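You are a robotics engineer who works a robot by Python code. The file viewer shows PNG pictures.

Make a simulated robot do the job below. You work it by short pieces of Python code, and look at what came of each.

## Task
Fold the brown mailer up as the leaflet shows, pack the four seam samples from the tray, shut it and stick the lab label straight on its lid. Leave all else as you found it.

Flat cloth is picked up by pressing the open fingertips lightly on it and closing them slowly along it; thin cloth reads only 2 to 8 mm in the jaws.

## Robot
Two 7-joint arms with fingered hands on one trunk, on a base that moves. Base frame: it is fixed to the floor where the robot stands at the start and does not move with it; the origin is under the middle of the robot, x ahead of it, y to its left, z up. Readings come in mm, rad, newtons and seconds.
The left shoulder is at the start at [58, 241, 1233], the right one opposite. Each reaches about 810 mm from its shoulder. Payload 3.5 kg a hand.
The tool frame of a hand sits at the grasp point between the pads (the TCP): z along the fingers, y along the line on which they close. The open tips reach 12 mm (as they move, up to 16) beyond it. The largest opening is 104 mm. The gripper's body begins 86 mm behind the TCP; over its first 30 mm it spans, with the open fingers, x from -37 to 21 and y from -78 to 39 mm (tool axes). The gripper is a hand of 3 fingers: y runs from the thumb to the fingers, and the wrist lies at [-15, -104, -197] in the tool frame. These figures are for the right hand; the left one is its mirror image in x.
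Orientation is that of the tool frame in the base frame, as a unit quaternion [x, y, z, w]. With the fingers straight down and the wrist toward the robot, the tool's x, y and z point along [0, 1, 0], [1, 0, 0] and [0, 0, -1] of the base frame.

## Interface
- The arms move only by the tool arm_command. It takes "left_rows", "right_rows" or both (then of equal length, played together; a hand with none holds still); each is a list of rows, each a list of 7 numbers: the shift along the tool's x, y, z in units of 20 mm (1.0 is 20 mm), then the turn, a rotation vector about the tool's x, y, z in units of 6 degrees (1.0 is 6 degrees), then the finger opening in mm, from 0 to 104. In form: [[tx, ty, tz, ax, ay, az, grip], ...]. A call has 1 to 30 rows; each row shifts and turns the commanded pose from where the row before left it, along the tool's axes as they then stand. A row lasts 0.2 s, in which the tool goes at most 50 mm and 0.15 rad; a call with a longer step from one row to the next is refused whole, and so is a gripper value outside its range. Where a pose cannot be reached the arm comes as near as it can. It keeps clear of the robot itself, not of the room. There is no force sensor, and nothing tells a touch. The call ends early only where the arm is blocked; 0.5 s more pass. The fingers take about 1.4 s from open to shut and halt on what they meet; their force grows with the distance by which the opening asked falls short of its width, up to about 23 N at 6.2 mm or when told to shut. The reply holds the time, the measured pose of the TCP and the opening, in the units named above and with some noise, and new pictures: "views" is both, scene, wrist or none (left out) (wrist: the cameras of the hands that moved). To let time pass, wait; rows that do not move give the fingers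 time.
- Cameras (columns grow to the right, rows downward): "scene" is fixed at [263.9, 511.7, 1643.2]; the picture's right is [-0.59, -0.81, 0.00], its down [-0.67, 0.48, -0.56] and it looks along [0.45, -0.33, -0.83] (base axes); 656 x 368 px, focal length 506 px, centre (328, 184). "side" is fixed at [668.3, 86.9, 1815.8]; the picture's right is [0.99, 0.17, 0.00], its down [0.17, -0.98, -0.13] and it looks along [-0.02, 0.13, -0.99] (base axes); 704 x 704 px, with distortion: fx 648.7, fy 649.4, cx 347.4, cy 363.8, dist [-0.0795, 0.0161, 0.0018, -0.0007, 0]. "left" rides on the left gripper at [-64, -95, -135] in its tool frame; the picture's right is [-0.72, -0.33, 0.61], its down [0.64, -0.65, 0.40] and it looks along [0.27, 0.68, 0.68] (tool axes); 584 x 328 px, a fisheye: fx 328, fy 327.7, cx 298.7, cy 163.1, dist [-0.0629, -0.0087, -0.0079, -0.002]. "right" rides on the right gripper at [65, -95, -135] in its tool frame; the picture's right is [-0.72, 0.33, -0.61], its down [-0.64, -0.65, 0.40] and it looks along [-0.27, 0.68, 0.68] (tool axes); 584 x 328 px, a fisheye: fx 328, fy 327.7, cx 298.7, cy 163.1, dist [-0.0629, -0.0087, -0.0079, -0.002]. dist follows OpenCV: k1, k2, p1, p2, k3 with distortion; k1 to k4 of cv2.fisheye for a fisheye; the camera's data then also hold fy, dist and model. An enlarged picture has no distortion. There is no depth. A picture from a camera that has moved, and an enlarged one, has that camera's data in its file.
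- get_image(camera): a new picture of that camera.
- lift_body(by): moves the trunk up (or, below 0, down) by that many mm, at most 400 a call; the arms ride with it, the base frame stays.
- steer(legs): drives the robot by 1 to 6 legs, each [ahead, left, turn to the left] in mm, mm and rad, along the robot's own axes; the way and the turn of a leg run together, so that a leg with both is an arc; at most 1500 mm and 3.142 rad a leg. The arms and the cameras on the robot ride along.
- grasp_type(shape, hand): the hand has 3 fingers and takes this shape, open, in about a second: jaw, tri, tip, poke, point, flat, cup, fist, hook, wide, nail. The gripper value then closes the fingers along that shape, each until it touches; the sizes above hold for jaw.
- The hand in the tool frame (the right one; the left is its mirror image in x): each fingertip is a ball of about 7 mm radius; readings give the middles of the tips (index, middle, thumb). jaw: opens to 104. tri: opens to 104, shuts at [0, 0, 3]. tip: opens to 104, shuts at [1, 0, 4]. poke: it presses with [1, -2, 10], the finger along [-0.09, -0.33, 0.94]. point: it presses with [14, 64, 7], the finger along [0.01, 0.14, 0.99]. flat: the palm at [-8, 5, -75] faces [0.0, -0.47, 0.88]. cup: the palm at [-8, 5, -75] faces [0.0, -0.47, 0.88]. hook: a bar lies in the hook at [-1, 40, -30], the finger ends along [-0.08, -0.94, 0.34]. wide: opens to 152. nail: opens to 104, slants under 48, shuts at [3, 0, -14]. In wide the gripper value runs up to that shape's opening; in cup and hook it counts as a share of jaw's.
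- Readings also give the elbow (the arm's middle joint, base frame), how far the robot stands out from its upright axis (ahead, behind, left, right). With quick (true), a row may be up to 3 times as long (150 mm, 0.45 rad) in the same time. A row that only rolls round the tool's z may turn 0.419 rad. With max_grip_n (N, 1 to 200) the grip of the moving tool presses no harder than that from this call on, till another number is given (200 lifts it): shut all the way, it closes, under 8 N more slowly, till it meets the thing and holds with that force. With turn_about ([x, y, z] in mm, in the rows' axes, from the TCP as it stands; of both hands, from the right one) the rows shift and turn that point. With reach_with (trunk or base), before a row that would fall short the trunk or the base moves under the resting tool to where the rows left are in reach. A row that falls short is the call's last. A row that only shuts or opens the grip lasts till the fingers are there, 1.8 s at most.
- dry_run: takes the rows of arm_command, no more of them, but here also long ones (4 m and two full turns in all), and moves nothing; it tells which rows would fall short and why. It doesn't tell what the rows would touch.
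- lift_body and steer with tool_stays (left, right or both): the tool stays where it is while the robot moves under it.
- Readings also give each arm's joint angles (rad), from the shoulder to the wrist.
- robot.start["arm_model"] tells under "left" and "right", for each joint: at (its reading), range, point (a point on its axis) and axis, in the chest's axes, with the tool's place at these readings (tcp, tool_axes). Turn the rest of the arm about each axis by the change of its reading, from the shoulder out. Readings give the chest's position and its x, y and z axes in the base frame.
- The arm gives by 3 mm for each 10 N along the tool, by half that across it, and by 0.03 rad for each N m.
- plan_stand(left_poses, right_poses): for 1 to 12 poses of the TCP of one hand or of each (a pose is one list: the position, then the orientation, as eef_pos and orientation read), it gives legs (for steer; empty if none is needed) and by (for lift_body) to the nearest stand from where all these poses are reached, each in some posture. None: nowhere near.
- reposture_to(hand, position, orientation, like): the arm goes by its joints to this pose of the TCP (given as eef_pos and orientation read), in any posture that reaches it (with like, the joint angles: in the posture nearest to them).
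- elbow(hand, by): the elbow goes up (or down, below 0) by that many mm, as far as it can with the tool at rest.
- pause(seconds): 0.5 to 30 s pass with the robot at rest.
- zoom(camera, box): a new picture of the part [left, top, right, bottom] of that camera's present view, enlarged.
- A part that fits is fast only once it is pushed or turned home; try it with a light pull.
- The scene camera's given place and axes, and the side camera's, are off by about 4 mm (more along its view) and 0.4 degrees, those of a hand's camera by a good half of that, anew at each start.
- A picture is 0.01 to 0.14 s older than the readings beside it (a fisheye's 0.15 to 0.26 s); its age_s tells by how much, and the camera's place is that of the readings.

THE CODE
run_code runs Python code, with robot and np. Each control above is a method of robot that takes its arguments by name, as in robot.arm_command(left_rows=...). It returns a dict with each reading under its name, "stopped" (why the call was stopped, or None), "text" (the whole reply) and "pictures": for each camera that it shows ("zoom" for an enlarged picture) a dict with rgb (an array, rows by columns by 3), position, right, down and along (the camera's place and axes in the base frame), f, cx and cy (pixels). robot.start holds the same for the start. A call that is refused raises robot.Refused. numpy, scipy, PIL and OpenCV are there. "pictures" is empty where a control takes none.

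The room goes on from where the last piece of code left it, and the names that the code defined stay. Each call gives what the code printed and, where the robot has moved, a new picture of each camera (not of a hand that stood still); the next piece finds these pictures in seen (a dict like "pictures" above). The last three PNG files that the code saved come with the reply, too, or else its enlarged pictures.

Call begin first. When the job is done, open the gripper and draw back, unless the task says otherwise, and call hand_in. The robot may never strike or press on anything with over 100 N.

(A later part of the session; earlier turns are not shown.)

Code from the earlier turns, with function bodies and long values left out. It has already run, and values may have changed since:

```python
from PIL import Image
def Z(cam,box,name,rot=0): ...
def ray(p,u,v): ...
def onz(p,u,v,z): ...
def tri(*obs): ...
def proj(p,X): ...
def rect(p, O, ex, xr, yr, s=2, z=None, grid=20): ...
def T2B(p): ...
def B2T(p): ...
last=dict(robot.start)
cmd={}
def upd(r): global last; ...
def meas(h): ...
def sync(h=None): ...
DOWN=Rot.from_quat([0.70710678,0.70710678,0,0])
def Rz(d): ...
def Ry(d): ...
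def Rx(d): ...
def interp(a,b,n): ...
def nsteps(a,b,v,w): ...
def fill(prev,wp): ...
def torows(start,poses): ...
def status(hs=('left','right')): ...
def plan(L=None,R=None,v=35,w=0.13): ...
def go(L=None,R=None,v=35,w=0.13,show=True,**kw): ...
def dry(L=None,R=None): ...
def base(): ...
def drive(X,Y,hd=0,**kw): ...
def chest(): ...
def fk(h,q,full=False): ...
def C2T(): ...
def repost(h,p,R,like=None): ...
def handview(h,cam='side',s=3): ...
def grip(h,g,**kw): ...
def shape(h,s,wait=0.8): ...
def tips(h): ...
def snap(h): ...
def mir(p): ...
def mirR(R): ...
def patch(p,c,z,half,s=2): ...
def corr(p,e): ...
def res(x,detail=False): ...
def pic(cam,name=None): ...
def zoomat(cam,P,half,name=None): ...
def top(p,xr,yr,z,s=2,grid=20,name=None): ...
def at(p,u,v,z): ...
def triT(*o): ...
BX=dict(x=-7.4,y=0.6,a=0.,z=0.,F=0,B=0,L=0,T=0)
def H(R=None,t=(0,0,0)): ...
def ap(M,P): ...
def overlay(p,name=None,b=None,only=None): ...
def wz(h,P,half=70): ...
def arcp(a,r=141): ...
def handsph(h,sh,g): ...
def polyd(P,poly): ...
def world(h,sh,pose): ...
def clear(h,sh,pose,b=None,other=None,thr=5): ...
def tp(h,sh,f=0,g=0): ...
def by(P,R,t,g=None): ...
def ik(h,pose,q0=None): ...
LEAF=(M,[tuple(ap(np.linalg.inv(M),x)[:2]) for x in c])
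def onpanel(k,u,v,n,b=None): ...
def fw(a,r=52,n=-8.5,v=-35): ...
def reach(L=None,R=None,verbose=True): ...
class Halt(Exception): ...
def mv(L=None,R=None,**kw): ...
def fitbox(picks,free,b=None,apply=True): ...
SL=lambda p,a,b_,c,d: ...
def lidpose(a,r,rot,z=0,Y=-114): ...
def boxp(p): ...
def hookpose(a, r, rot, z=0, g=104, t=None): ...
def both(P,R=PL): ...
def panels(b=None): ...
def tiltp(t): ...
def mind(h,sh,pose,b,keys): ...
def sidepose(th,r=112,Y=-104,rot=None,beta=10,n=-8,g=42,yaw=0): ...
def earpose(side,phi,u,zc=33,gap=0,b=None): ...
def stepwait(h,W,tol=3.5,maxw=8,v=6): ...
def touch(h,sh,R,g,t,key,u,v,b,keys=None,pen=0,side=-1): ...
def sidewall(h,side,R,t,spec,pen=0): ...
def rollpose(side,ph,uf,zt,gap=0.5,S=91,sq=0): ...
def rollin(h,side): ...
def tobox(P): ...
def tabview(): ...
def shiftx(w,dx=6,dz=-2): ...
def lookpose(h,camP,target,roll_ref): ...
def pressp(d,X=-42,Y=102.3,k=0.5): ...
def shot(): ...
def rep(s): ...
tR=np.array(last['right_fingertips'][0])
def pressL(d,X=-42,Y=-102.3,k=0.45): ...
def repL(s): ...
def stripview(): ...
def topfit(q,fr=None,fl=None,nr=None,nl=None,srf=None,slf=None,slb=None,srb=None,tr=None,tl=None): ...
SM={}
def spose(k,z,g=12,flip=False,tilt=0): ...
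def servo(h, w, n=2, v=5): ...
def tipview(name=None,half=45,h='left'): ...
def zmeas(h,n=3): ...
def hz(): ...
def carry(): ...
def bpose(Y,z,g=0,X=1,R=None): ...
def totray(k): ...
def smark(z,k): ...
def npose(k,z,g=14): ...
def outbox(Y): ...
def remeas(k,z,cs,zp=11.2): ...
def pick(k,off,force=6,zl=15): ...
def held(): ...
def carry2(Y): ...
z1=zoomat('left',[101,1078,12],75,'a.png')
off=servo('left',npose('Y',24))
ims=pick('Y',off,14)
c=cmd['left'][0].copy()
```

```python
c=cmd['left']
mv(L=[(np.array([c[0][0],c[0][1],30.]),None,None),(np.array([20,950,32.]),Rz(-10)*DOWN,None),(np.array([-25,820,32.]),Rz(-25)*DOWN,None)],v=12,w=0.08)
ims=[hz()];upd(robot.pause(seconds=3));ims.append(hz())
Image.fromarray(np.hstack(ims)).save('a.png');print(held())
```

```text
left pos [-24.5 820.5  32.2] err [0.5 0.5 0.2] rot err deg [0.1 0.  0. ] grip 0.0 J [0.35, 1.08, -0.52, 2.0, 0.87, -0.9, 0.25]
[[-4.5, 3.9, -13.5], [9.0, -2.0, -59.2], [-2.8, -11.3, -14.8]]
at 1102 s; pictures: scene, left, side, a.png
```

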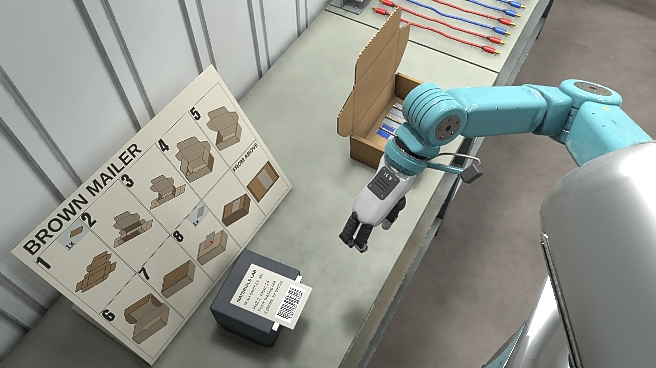

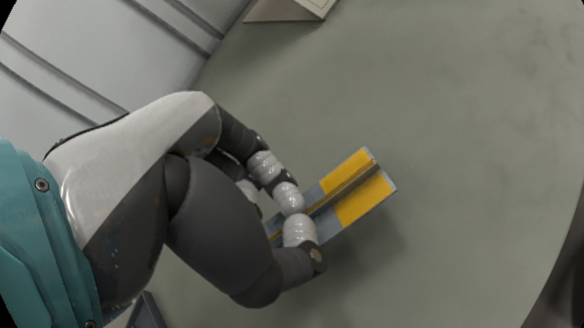

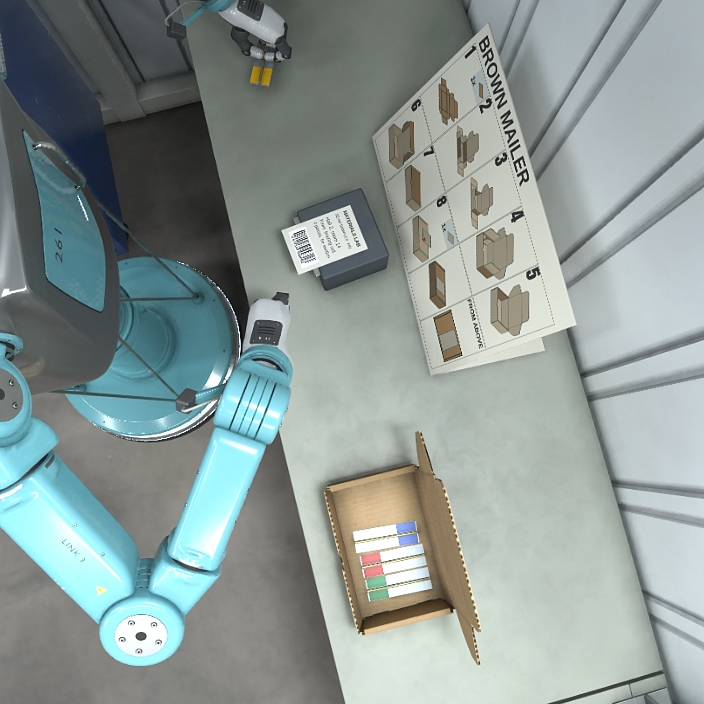

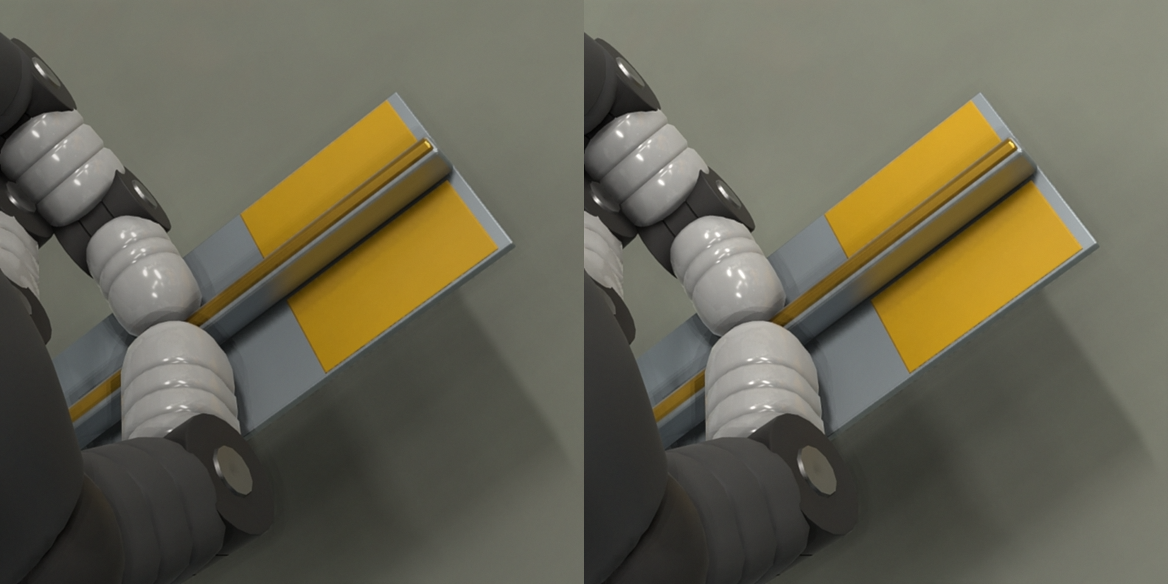

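```python
q=carry2(44)
```

```text
None (array([-500.8,    8. ]), np.float64(-0.781185335089307))
left pos [-24.4  36.   24. ] err [1.3 0.4 2. ] rot err deg [-0.2 -0.1  0.1] grip 0.0 J [0.91, 0.37, -0.94, 1.48, 1.26, -1.24, -0.81]
at 1112 s; pictures: scene, right, left, side, a.png, b.png
```

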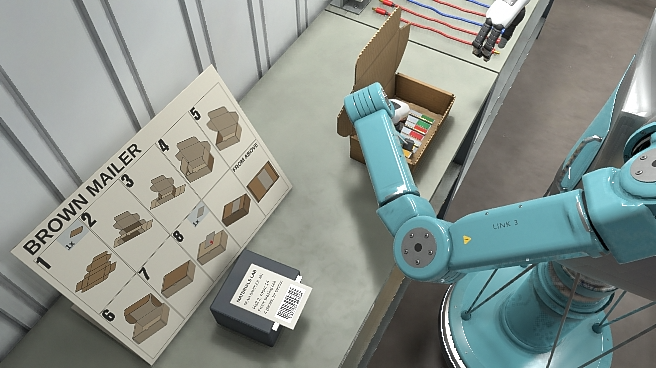

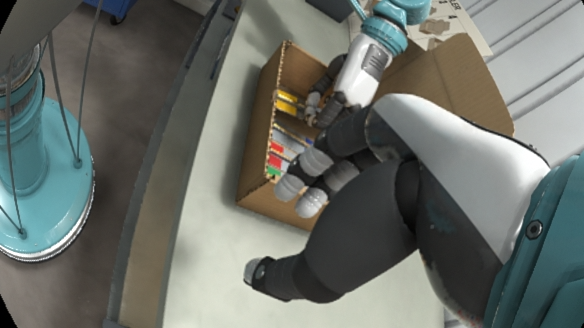

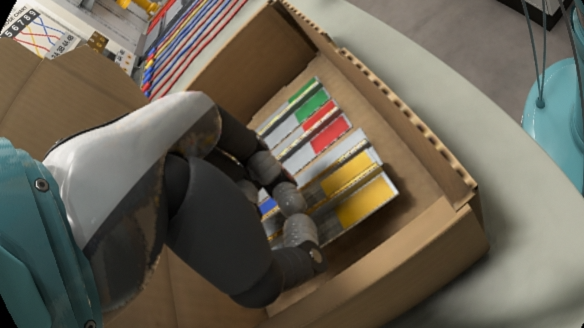

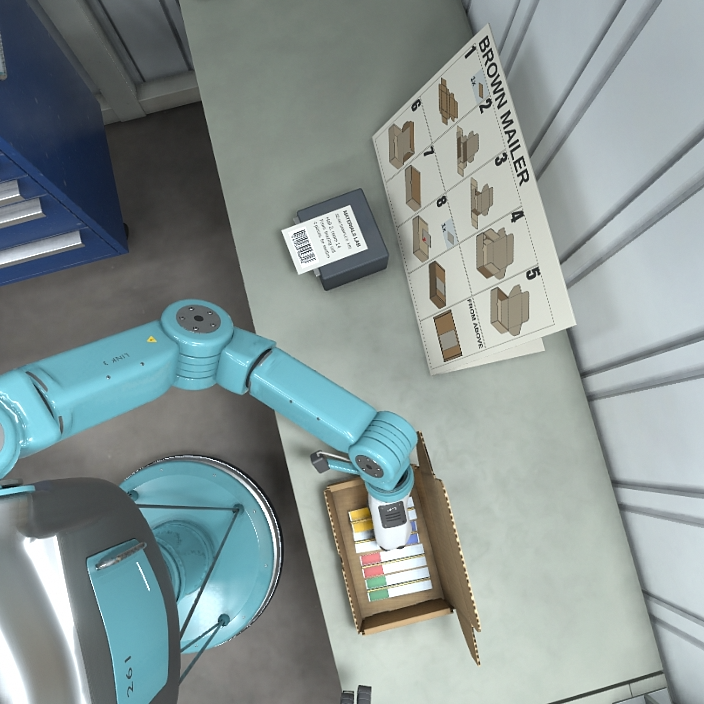

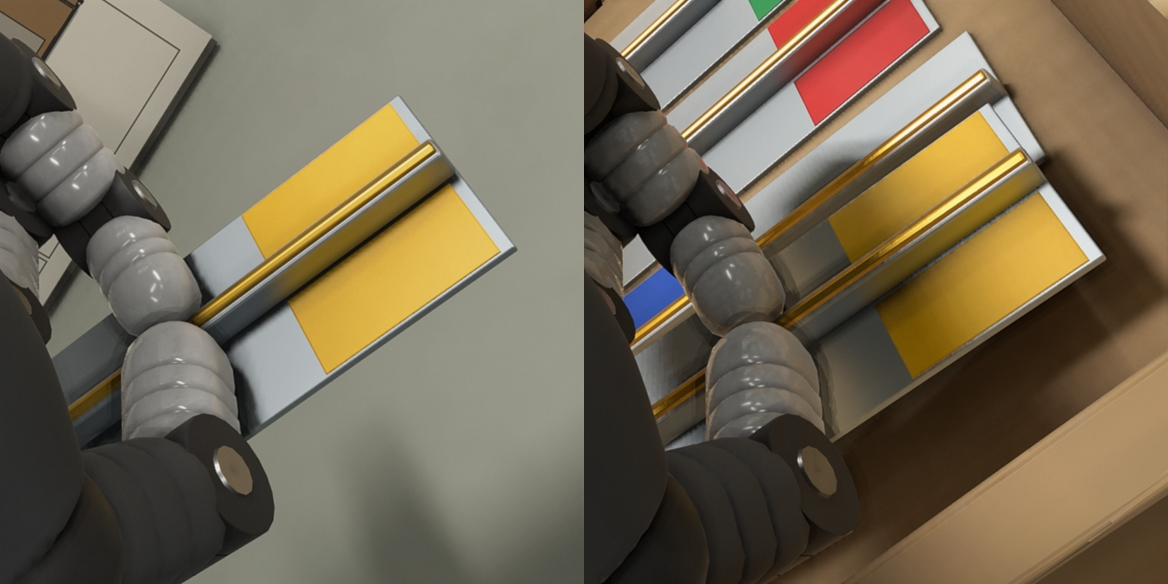

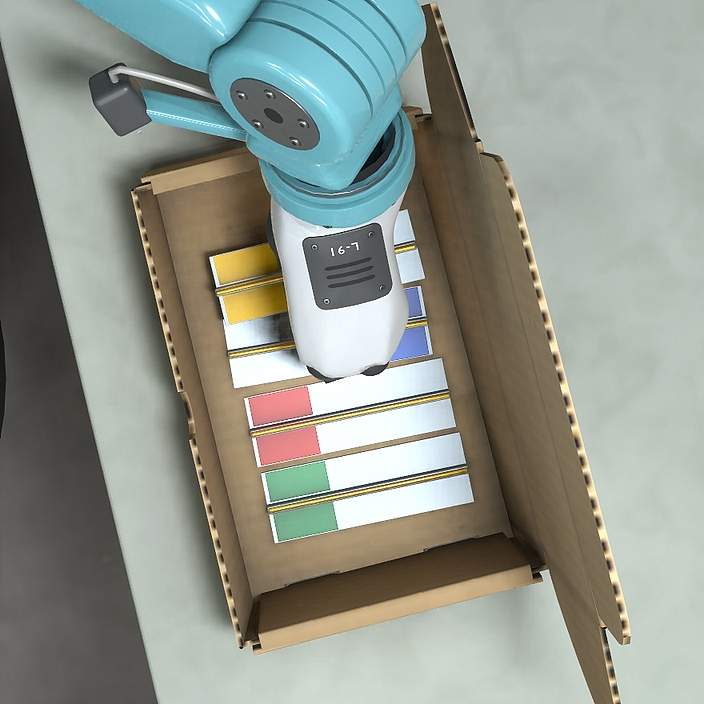

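```python
mv(L=[bpose(48,12,X=1)],v=5,show=False)
for z in (3,0.5):
    mv(L=[bpose(48,z,X=1)],v=3,show=False);print(z,tobox(zmeas('left',1)))
grip('left',10);upd(robot.pause(seconds=0.8));print(last['left_grip_width'])
mv(L=[bpose(47,15,10,X=1),bpose(38,40,10,X=0)],v=6,show=False)
mv(L=[bpose(25,100,11,X=-5),(np.array([-45,140,110.]),Rz(-70)*DOWN,14),(np.array([-70,260,140.]),Rz(-45)*DOWN,14)],v=16,max_grip_n=200)
q=zoomat('side',boxp([10,0,0]),110,'a.png');overlay(q,'b.png')
```

```text
3 [ 5.1 46.4  3.5]
0.5 [ 5.6 47.   1.6]
11.7
left pos [-68.8 259.7 143. ] err [ 1.2 -0.3  3. ] rot err deg [-0.1 -0.1  0.3] grip 14.0 J [0.58, 1.18, -0.48, 2.19, 1.27, -1.12, -0.01]
at 1124 s; pictures: scene, left, side, a.png, b.png
```

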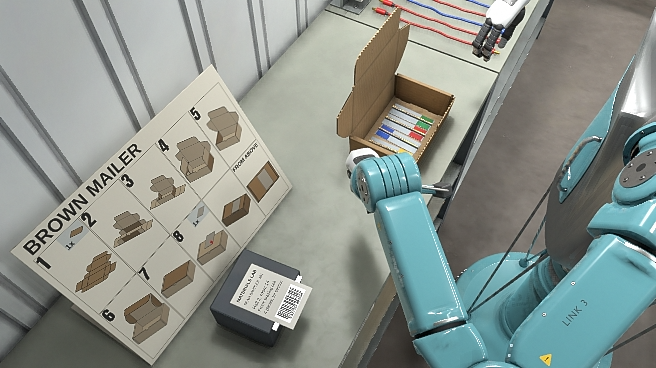

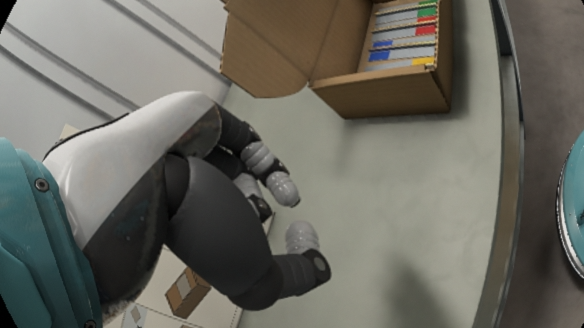

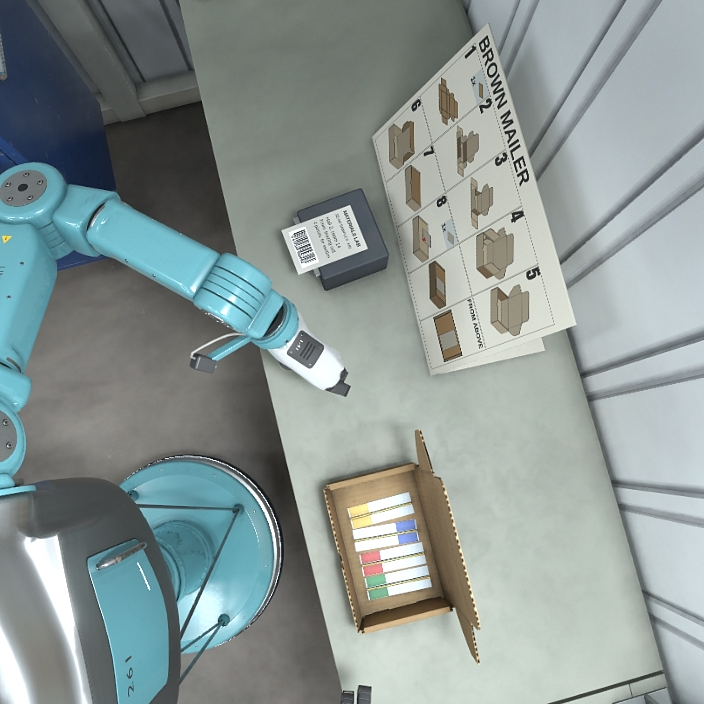

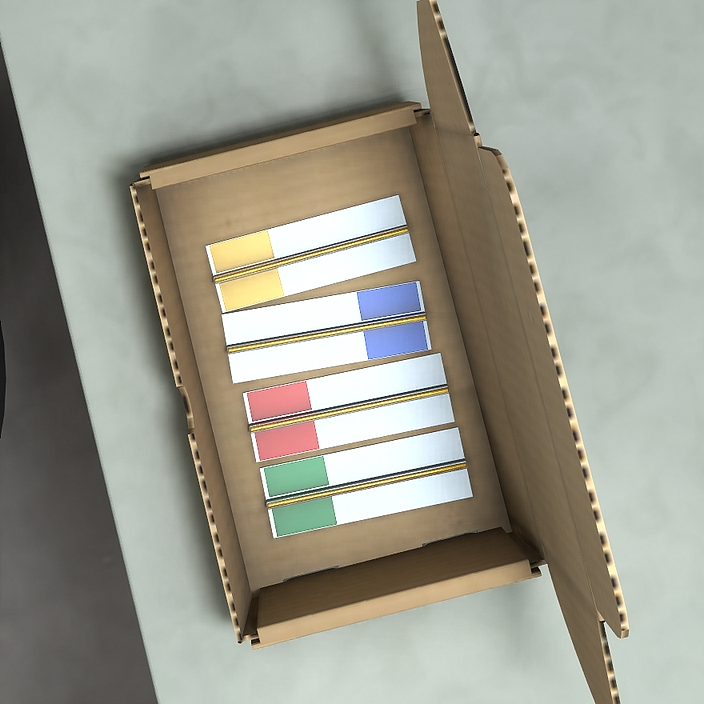

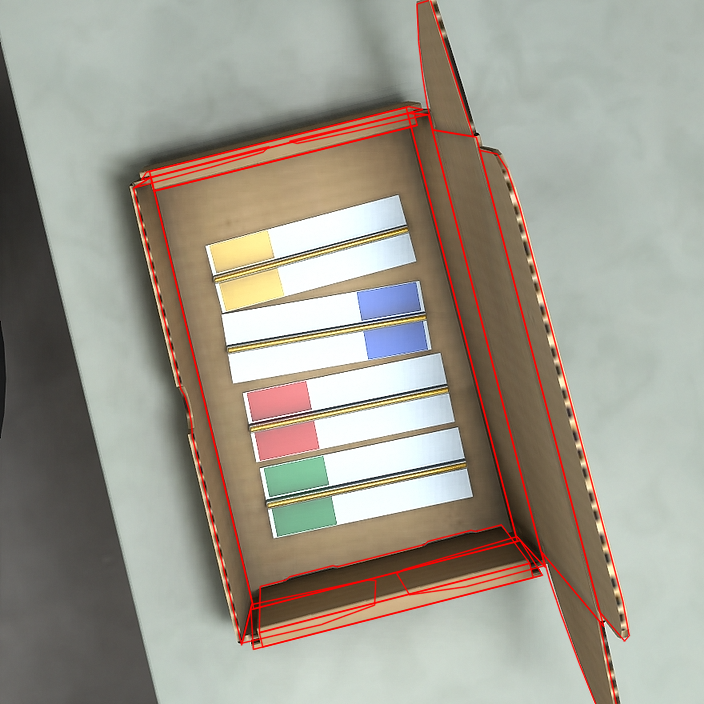

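```python
pk=topfit(q,(240,642),(133,186),(191,433),(181,386),(253,648),(141,173),(420,103),(541,575))+[(q,'LFl',(58.5,-102,0),(436,0)),(q,'L',(130.5,-98.2,0),(604,622)),(q,'L',(130.5,98.2,0),(478,135))]
for p_,k,uv,px in pk[-3:]: print(k,uv,proj(p_,T2B(ap(panels()[k][0],uv)))[0].round(),px)
fitbox(pk[:8],['x','y','a','F'])
B0=dict(BX)
FL=[(0,-12,48,108),(0,0,48,108),(15,12,48,106),(30,20,47,102),(45,16,46,98),(60,11,45,94),(75,6,44,90),(88,2,43,88),(97,1,42,86)]
def flappath(h,side,spec,v=60):
    out=[];sg=1 if side=='l' else -1;t=tR*[-sg,1,1]
    for ph,lam,u,yaw in spec:
        b=dict(BX,**{'LF'+side:ph,'L':BX['L']+lam})
        R=Rz(BX['a']-sg*yaw)*Ry(-38)*DOWN
        out.append((touch(h,'point',R,104,t,'LF'+side,u,-sg*v,b)[0],b))
    return out
RHL=Rz(BX['a']-45)*DOWN;hL=(boxp([3,11,17]),RHL,30)
print('holder',clear('left','jaw',hL,thr=10))
WF=flappath('right','r',FL)
for (w,b),s in zip(WF,FL): print(s,tobox(w[0]),tobox(w[0]+w[1].apply(tR)),clear('right','point',w,b,('jaw',hL),thr=8),'|',clear('left','jaw',hL,b,thr=8))
print(reach([(hL[0]+[0,0,90],RHL,30),hL]),reach(None,[(WF[0][0][0]+[0,-60,0],WF[0][0][1],None)]+[w for w,b in WF]))
```

```text
LFl (58.5, -102, 0) [430.  -0.] (436, 0)
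L (130.5, -98.2, 0) [603. 626.] (604, 622)
L (130.5, 98.2, 0) [476. 137.] (478, 135)
{'x': -29.0, 'y': -5.1, 'a': -0.5, 'F': 84.8} res [ 0. -1. -0. -1.  0.  1. -1. -0. -1. -0. -1.  2.  1.  2.  0. -1.]
holder base-M3 4.0; table-M3 5.6
(0, -12, 48, 108) [ 121.7 -189.    90.7] [  94.7 -146.2  124.5] LFr-I3 0.1 | base-M3 4.0; table-M3 5.6
(0, 0, 48, 108) [ 108.5 -189.    94.6] [  81.5 -146.2  128.4] LFr-I3 0.1 | base-M3 4.0; table-M3 5.6
(15, 12, 48, 106) [  80.8 -190.4   93.3] [  55.3 -146.7  127. ] LFr-I3 0.0 | base-M3 4.0; table-M3 5.6
(30, 20, 47, 102) [  58.  -188.1   86.8] [  35.6 -142.7  120.5] LFr-I3 0.0 | base-M3 4.0; table-M3 5.6
(45, 16, 46, 98) [  48.9 -183.3   86.6] [  29.7 -136.5  120.4] LFr-I3 0.0 | base-M3 4.0; table-M3 5.6
(60, 11, 45, 94) [  42.4 -176.2   88.7] [  26.5 -128.1  122.5] LFr-I3 0.0 | base-M3 4.0; table-M3 5.6
(75, 6, 44, 90) [  38.4 -167.2   91.9] [  25.9 -118.2  125.7] LFr-I3 0.1 | base-M3 4.0; table-M3 5.6
(88, 2, 43, 88) [  38.3 -157.9   94.9] [  27.5 -108.5  128.6] LFr-I3 0.1 | base-M3 4.0; table-M3 5.6
(97, 1, 42, 86) [  37.5 -151.4   95.6] [  28.5 -101.6  129.4] LFr-I3 0.0 | base-M3 4.0; table-M3 5.6
right hand would fall short: row 1, 2, 3, 4 (row 1: the arm is stretched; short by 55.0 mm and 0.209 rad; another posture of the arm reaches the last pose; with reach_with the robot looks for a place from which the rows are in reach)
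True False
at 1124 s; pictures: scene, side
```

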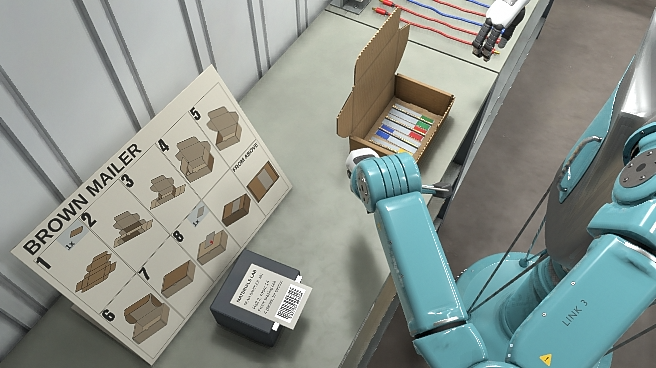

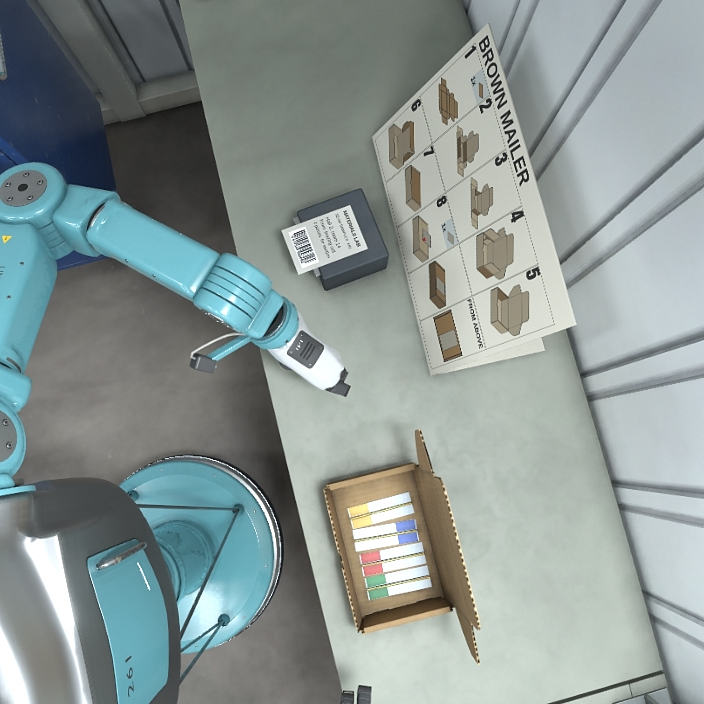

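```python
def flappath(h,side,spec,v=60,pitch=-30):
    out=[];sg=1 if side=='l' else -1;t=tR*[-sg,1,1]
    for ph,lam,u,yaw in spec:
        b=dict(BX,**{'LF'+side:ph,'L':BX['L']+lam})
        R=Rz(BX['a']-sg*yaw)*Ry(pitch)*DOWN
        out.append((touch(h,'point',R,104,t,'LF'+side,u,-sg*v,b)[0],b))
    return out
FL=[(0,-12,48,82),(0,0,48,82),(15,12,48,82),(30,20,47,82),(45,16,46,80),(60,11,45,78),(75,6,44,76),(88,2,43,75),(97,1,42,75)]
WF=flappath('right','r',FL)
for (w,b),s in zip(WF,FL): print(s,tobox(w[0]),tobox(w[0]+w[1].apply(tR)),clear('right','point',w,b,('jaw',hL),thr=8))
preR=(WF[0][0][0]+[-10,-60,0],WF[0][0][1],None)
print(reach(None,[preR]+[w for w,b in WF]))
WFl=flappath('left','l',FL)
for (w,b),s in zip(WFl,FL): print(s,tobox(w[0]),clear('left','point',w,b,thr=40) if s[0]==0 else '',ik('left',w)[1])
print(LEAF)
```

```text
(0, -12, 48, 82) [ 104.1 -200.7   96.8] [  99.1 -146.2  123.4] LFr-I2 0.0
(0, 0, 48, 82) [  87.6 -200.7  101.7] [  82.7 -146.2  128.3] LFr-I2 0.1
(15, 12, 48, 82) [  60.2 -201.1  100.4] [  55.2 -146.7  127. ] LFr-I3 0.0
(30, 20, 47, 82) [  40.8 -197.3   94. ] [  35.8 -142.9  120.6] LFr-I3 0.0
(45, 16, 46, 80) [  33.1 -191.5   93.9] [  30.1 -136.9  120.5] LFr-I3 0.1
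(60, 11, 45, 78) [  28.  -183.4   95.9] [  26.9 -128.8  122.5] LFr-I3 0.1
(75, 6, 44, 76) [  25.3 -173.6   99.1] [  26.1 -118.9  125.7] LFr-I3 0.1
(88, 2, 43, 75) [  25.8 -164.   102. ] [  27.5 -109.4  128.6] LFr-I3 0.1
(97, 1, 42, 75) [  26.6 -157.2  102.8] [  28.4 -102.6  129.4] LFr-I3 0.1
True
(0, -12, 48, 82) [104.1 200.7  96.8] LFl-I2 0.0 0.14483883530112174
(0, 0, 48, 82) [ 87.6 200.7 101.7] L-I3 39.5; LFl-I2 0.1 0.11476675220243322
(15, 12, 48, 82) [ 60.2 201.1 100.4]  0.0901986320199295
(30, 20, 47, 82) [ 40.8 197.3  94. ]  0.0802632133467191
(45, 16, 46, 80) [ 33.1 191.5  93.9]  0.07376340370159284
(60, 11, 45, 78) [ 28.  183.4  95.9]  0.06913989515023541
(75, 6, 44, 76) [ 25.3 173.6  99.1]  0.06584717004255179
(88, 2, 43, 75) [ 25.8 164.  102. ]  0.06432067879619048
(97, 1, 42, 75) [ 26.6 157.2 102.8]  0.06399689640640148
(array([[  0. ,   0.5,   0.9, 104.5],
       [  1. ,  -0. ,  -0. , 231. ],
       [ -0. ,   0.9,  -0.5,   9.9],
       [  0. ,   0. ,   0. ,   1. ]]), [(np.float64(0.0), np.float64(0.0)), (np.float64(-4.742524649819643), np.float64(296.6599903926739)), (np.float64(413.9163330238574), np.float64(300.6475075159433)), (np.float64(419.06108004036196), np.float64(0.0))])
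at 1124 s; pictures: scene, side
```

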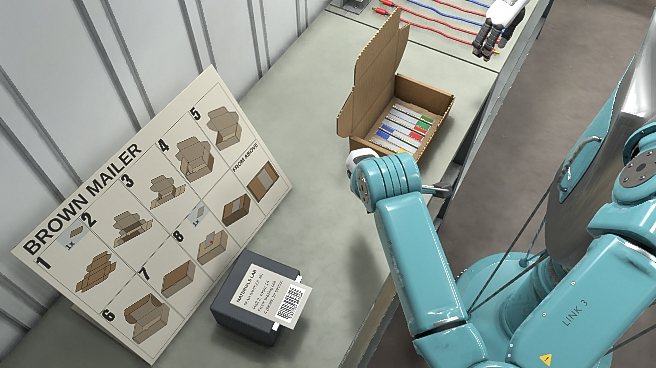

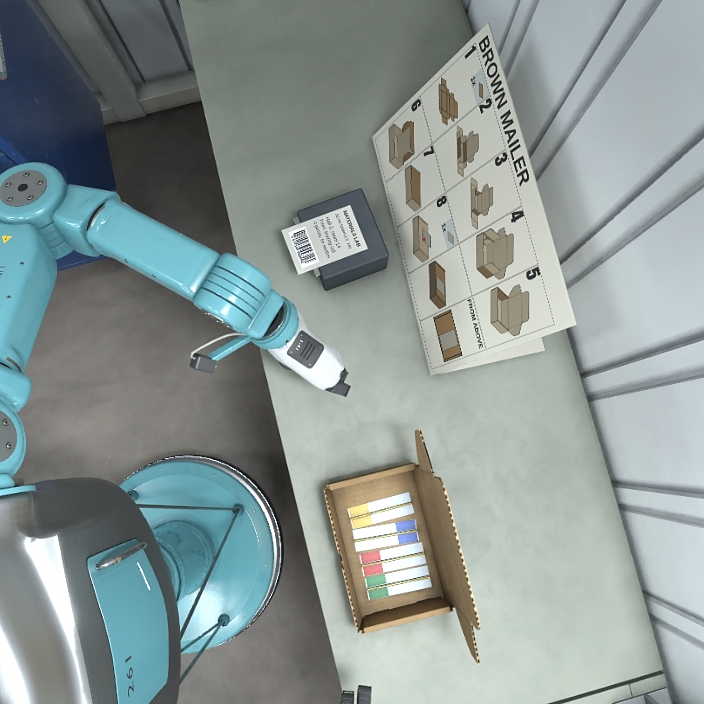

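```python
shape('left','jaw',1.2);shape('right','point',1.2)
mv(L=[(boxp([-20,60,130]),RHL,30),(boxp([3,11,100]),RHL,30)],R=[(np.array([-70,-285,140.]),None,None),preR],v=20)
upd(robot.pause(seconds=0.8))
mv(L=[(boxp([3,11,24]),RHL,30)],v=10)
mv(L=[(boxp([3,11,4]),RHL,30)],v=4)
mv(R=[WF[0][0]],v=10)
q=zoomat('side',boxp([40,-60,60]),110,'a.png');overlay(q,'a.png',only=['L','LFr','LFl','T','B'])
```

```text
left pos [-24.2   5.4 103. ] err [ 1.7 -0.5  3. ] rot err deg [ 0.3 -0.2  0.1] grip 31.2 J [0.91, 0.34, -0.94, 1.89, 0.65, -1.39, 0.34]
right pos [  65.1 -267.2   96.7] err [ 1.8 -0.5 -0.1] rot err deg [-0.   0.   0.2] grip 0.0 J [1.01, 0.56, -0.42, 0.73, 1.85, -1.58, -1.62]
left pos [-24.6   7.1  25.6] err [1.3 1.2 1.6] rot err deg [ 0.3 -0.2  0.1] grip 31.2 J [0.79, 0.35, -1.0, 1.77, 0.56, -1.19, 0.28]
left pos [-21.    1.4  18.6] err [ 4.9 -4.5 14.6] rot err deg [-0.7 -1.7 -0. ] grip 31.6 J [0.77, 0.34, -1.0, 1.74, 0.53, -1.14, 0.27]
right pos [  72.1 -206.5   97.8] err [-1.2  0.1  1. ] rot err deg [-0.3  0.1  0.2] grip 0.0 J [0.96, 0.49, -0.43, 0.88, 1.8, -1.47, -1.5]
at 1142 s; pictures: scene, right, left, side, a.png
```

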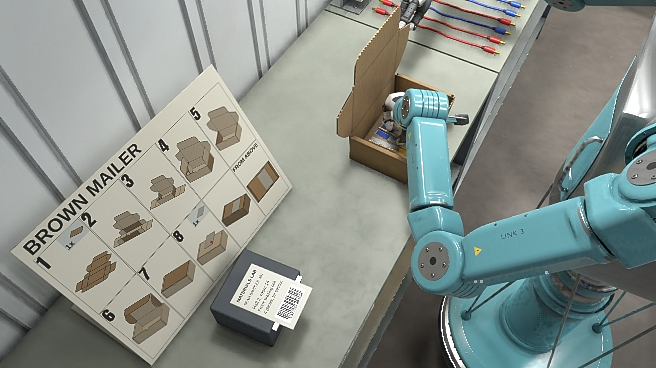

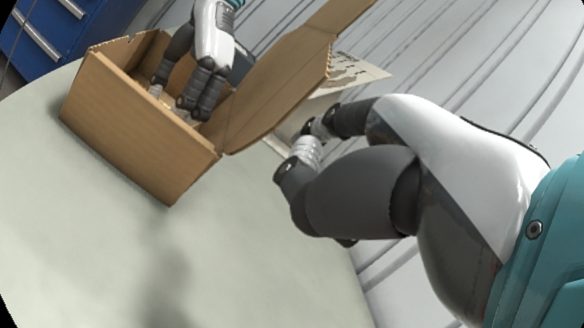

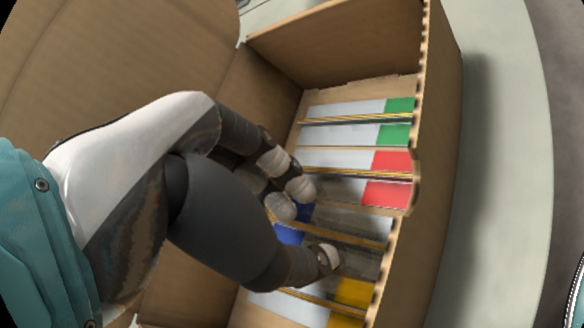

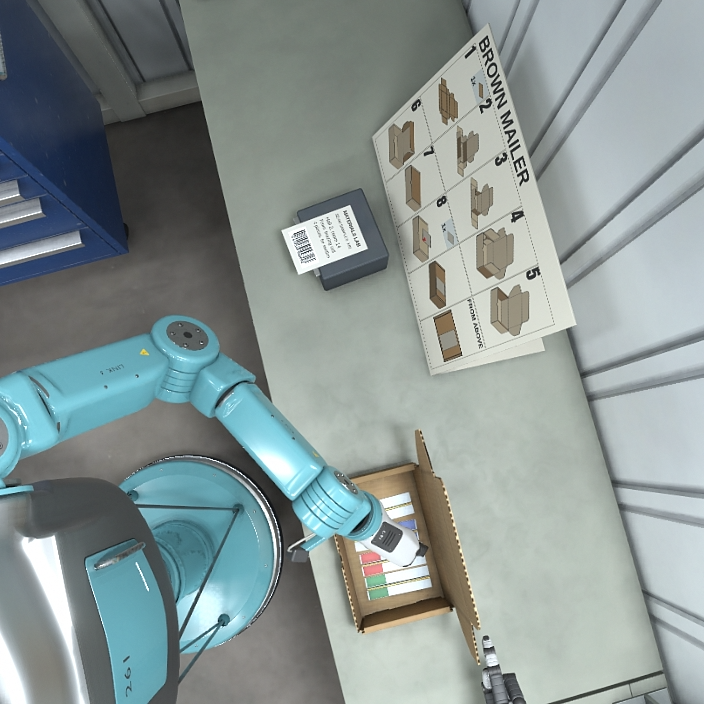

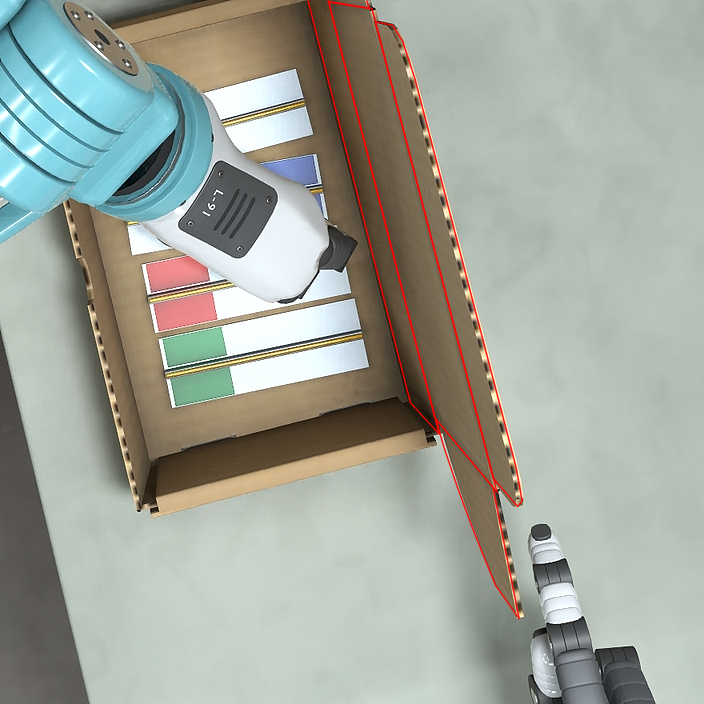

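```python
def lidview(b=None,P=(30,-60,60),half=110):
    q=zoomat('side',boxp(P),half);return q,overlay(q,b=b,only=['L','LFr','LFl','T','B'])
ims=[]
mv(R=[w for w,b in WF[1:4]],v=5);q,im=lidview(WF[3][1]);ims.append(im)
mv(R=[w for w,b in WF[4:5]],v=4);q,im=lidview(WF[4][1]);ims.append(im)
Image.fromarray(np.hstack(ims)).save('a.png')
```

```text
right pos [   8.4 -203.    94.5] err [-1.7 -0.2  0.5] rot err deg [-0.1  0.2 -0.3] grip 96.0 J [0.69, 0.64, -0.38, 1.33, 1.86, -1.36, -1.34]
right pos [   2.5 -198.2   95.7] err [ 0.  -1.3  1.8] rot err deg [-0.   0.1 -0.2] grip 96.0 J [0.63, 0.66, -0.36, 1.41, 1.86, -1.3, -1.3]
at 1147 s; pictures: scene, right, side, a.png
```

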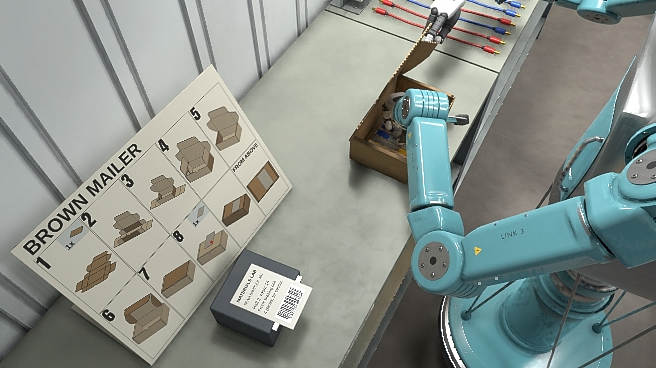

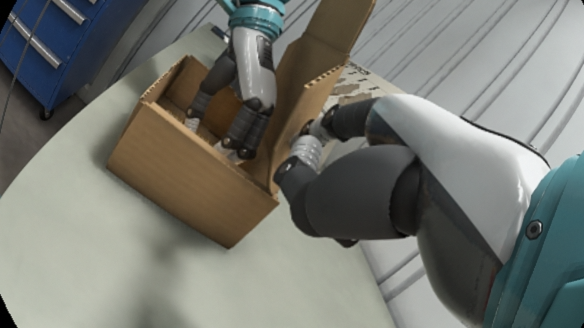

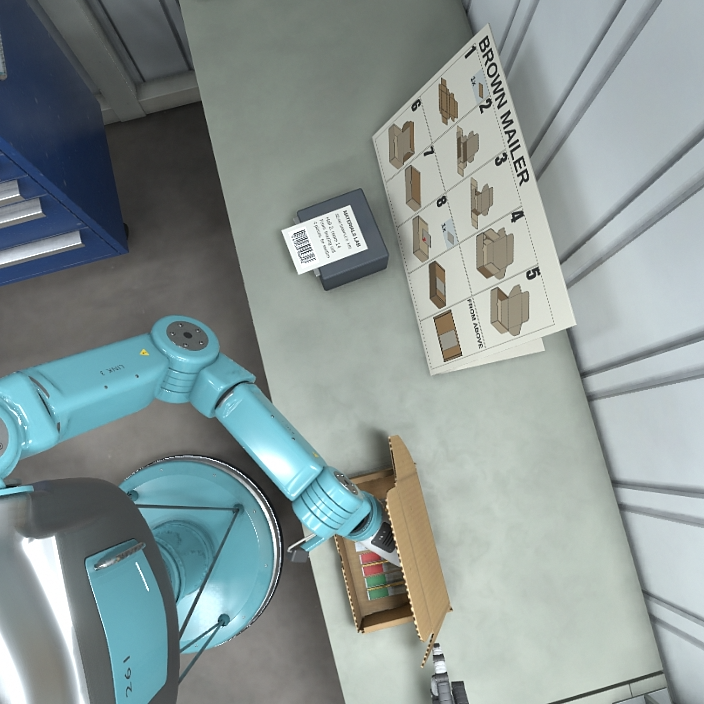

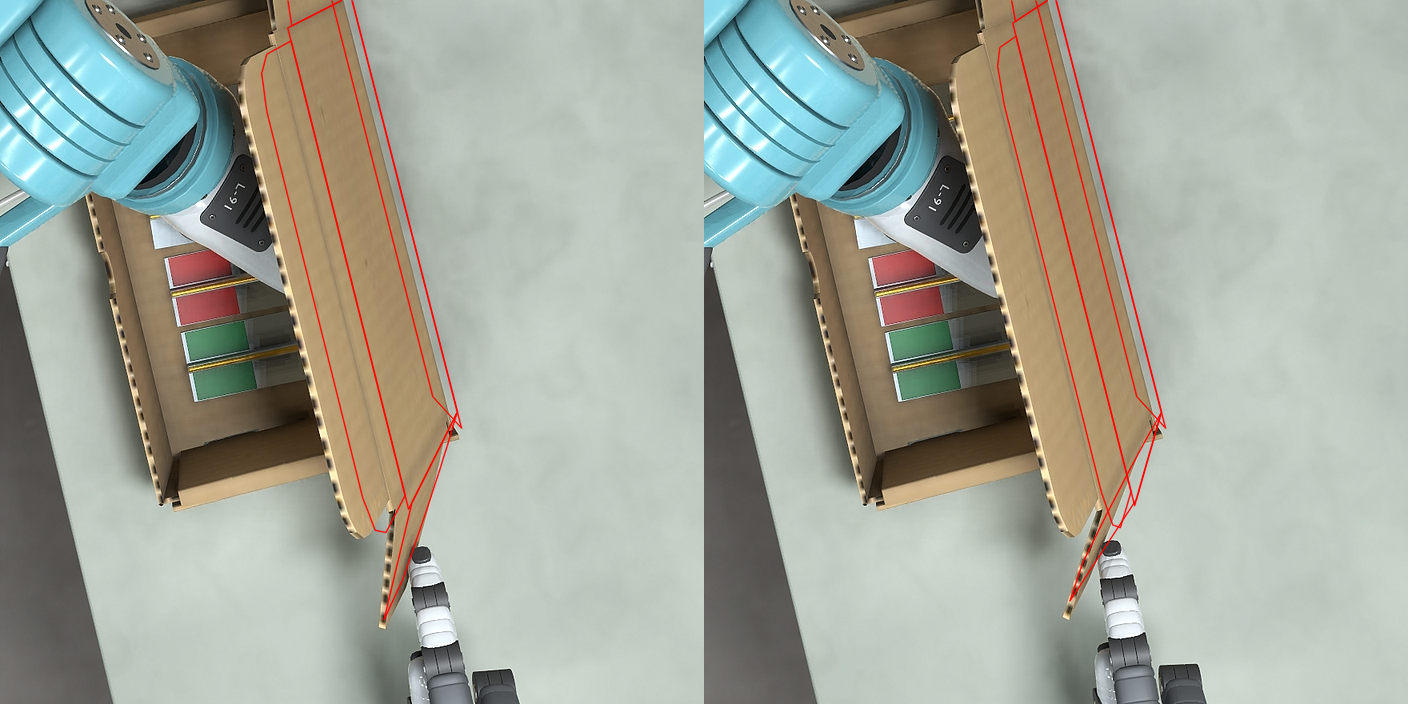

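```python
def lidfit(q,side,lc,fc,b0,free=('L',)):
    sg=1 if side=='l' else -1
    o=fitbox([(q,'L',(130.5,sg*98.2,0),lc),(q,'LF'+side,(58.5,-sg*102,0),fc)],list(free)+['LF'+side],b=b0,apply=False)
    b=dict(b0,**o);h='left' if side=='l' else 'right'
    p,R=meas(h)[:2];tip=p+R.apply(tR*[-sg,1,1])
    print('tip in flap frame',ap(np.linalg.inv(panels(b)['LF'+side][0]),tip));return b
b=lidfit(q,'r',(395,511),(363,617),dict(BX,B=90,L=20,LFr=30))
```

```text
{'L': 18.9, 'LFr': 34.0} res [ 0.  1. -0.  0.]
tip in flap frame [42.7 62.4 -8.2]
at 1147 s; pictures: none, as the robot has not moved
```

```python
FL2=[(48,20,47,80),(60,17,46,78),(75,12,45,76),(88,7,44,75),(97,4,43,75)]
WF2=flappath('right','r',FL2);ims=[]
mv(R=[w for w,b in WF2[:2]],v=4);q,im=lidview(WF2[1][1]);ims.append(im)
mv(R=[w for w,b in WF2[2:3]],v=4);q,im=lidview(WF2[2][1]);ims.append(im)
Image.fromarray(np.hstack(ims)).save('a.png')
```

```text
right pos [  -9.2 -190.2   92.4] err [-0.2 -1.2  1.5] rot err deg [ 0.3 -0.1 -0.6] grip 96.0 J [0.56, 0.68, -0.34, 1.51, 1.84, -1.23, -1.25]
right pos [ -12.9 -179.3   94.4] err [-1.  -0.3  0.4] rot err deg [ 0.2 -0.2 -0. ] grip 0.0 J [0.53, 0.68, -0.34, 1.58, 1.81, -1.17, -1.19]
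at 1149 s; pictures: scene, right, side, a.png
```

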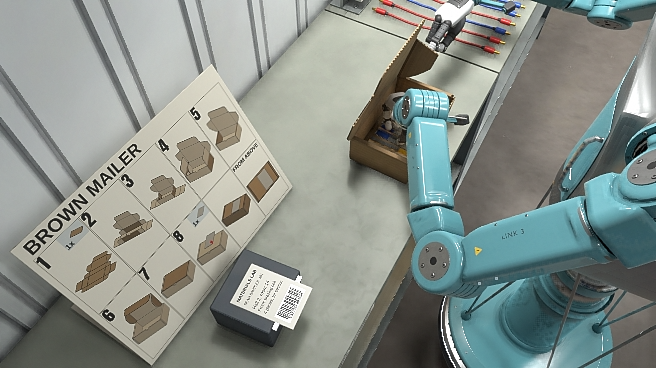

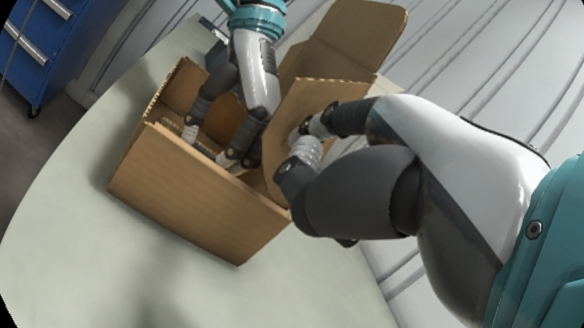

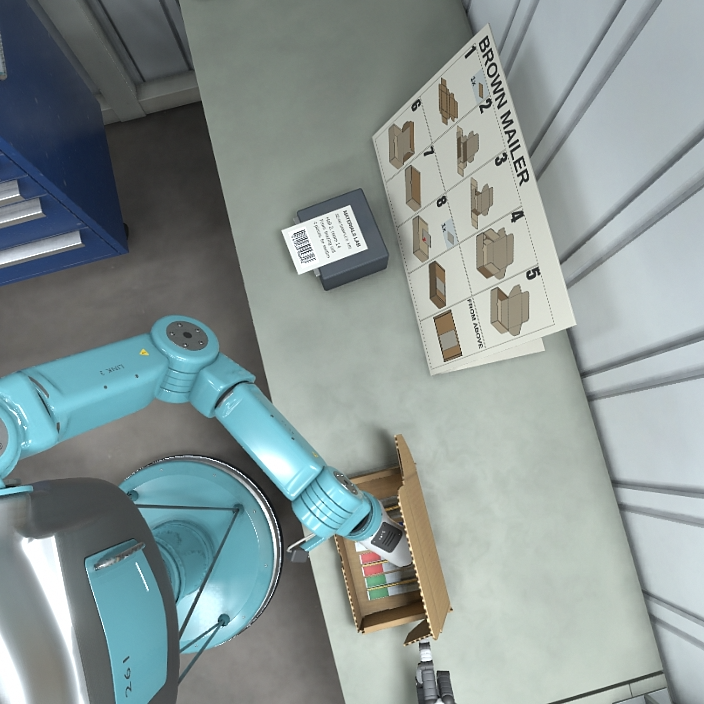

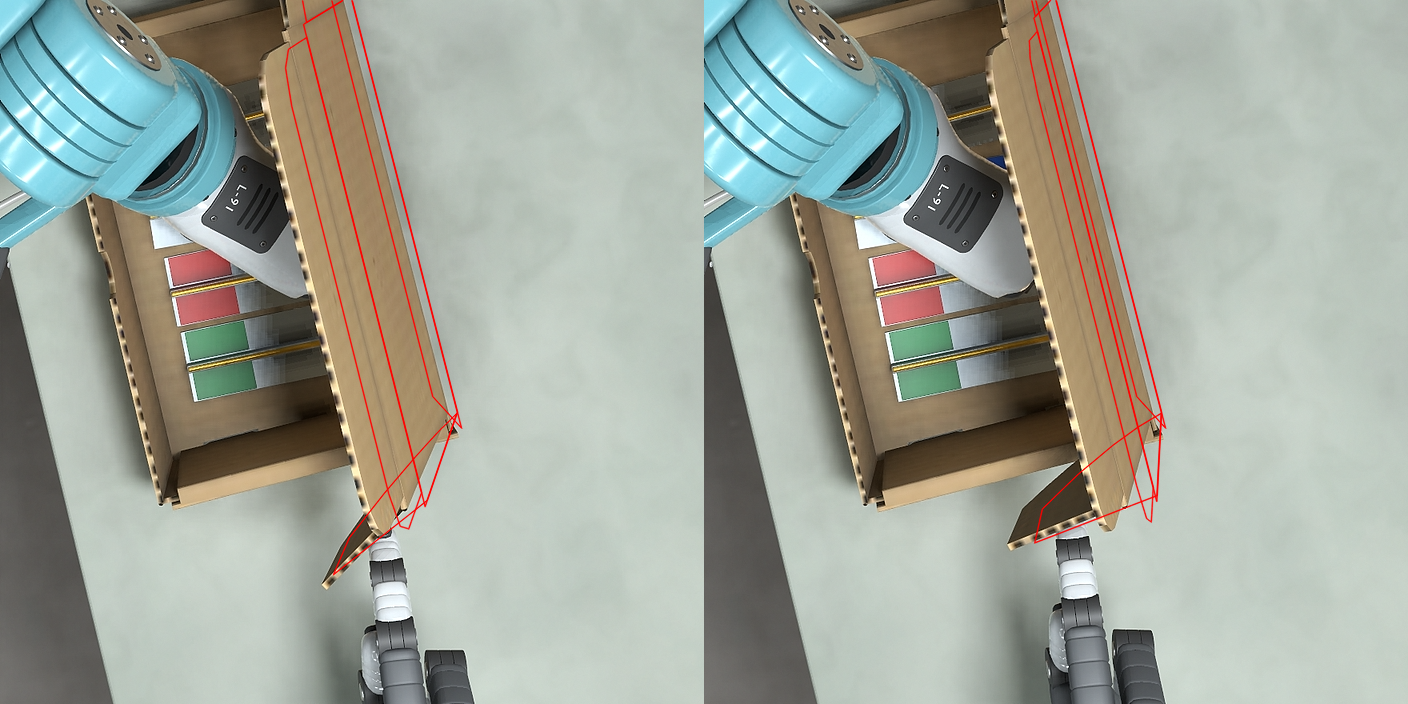

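```python
ims=[]
mv(R=[w for w,b in WF2[3:]],v=4);q1,im=lidview(WF2[4][1]);ims.append(im)
c=cmd['right']
mv(R=[(c[0]+[6,-18,0],None,None),(c[0]+[10,-45,0],None,None)],v=5);q,im=lidview(dict(BX,LFr=65));ims.append(im)
Image.fromarray(np.hstack(ims)).save('a.png')
```

```text
right pos [  -9.7 -161.4  101.9] err [-1.8  1.1  1.4] rot err deg [ 0.2 -0.   0.1] grip 96.0 J [0.55, 0.66, -0.36, 1.61, 1.76, -1.14, -1.13]
right pos [   1.1 -206.8  101.5] err [-1.   0.7  1. ] rot err deg [ 0.1 -0.   0.1] grip 96.0 J [0.57, 0.69, -0.31, 1.49, 1.84, -1.23, -1.24]
at 1154 s; pictures: scene, right, side, a.png
```

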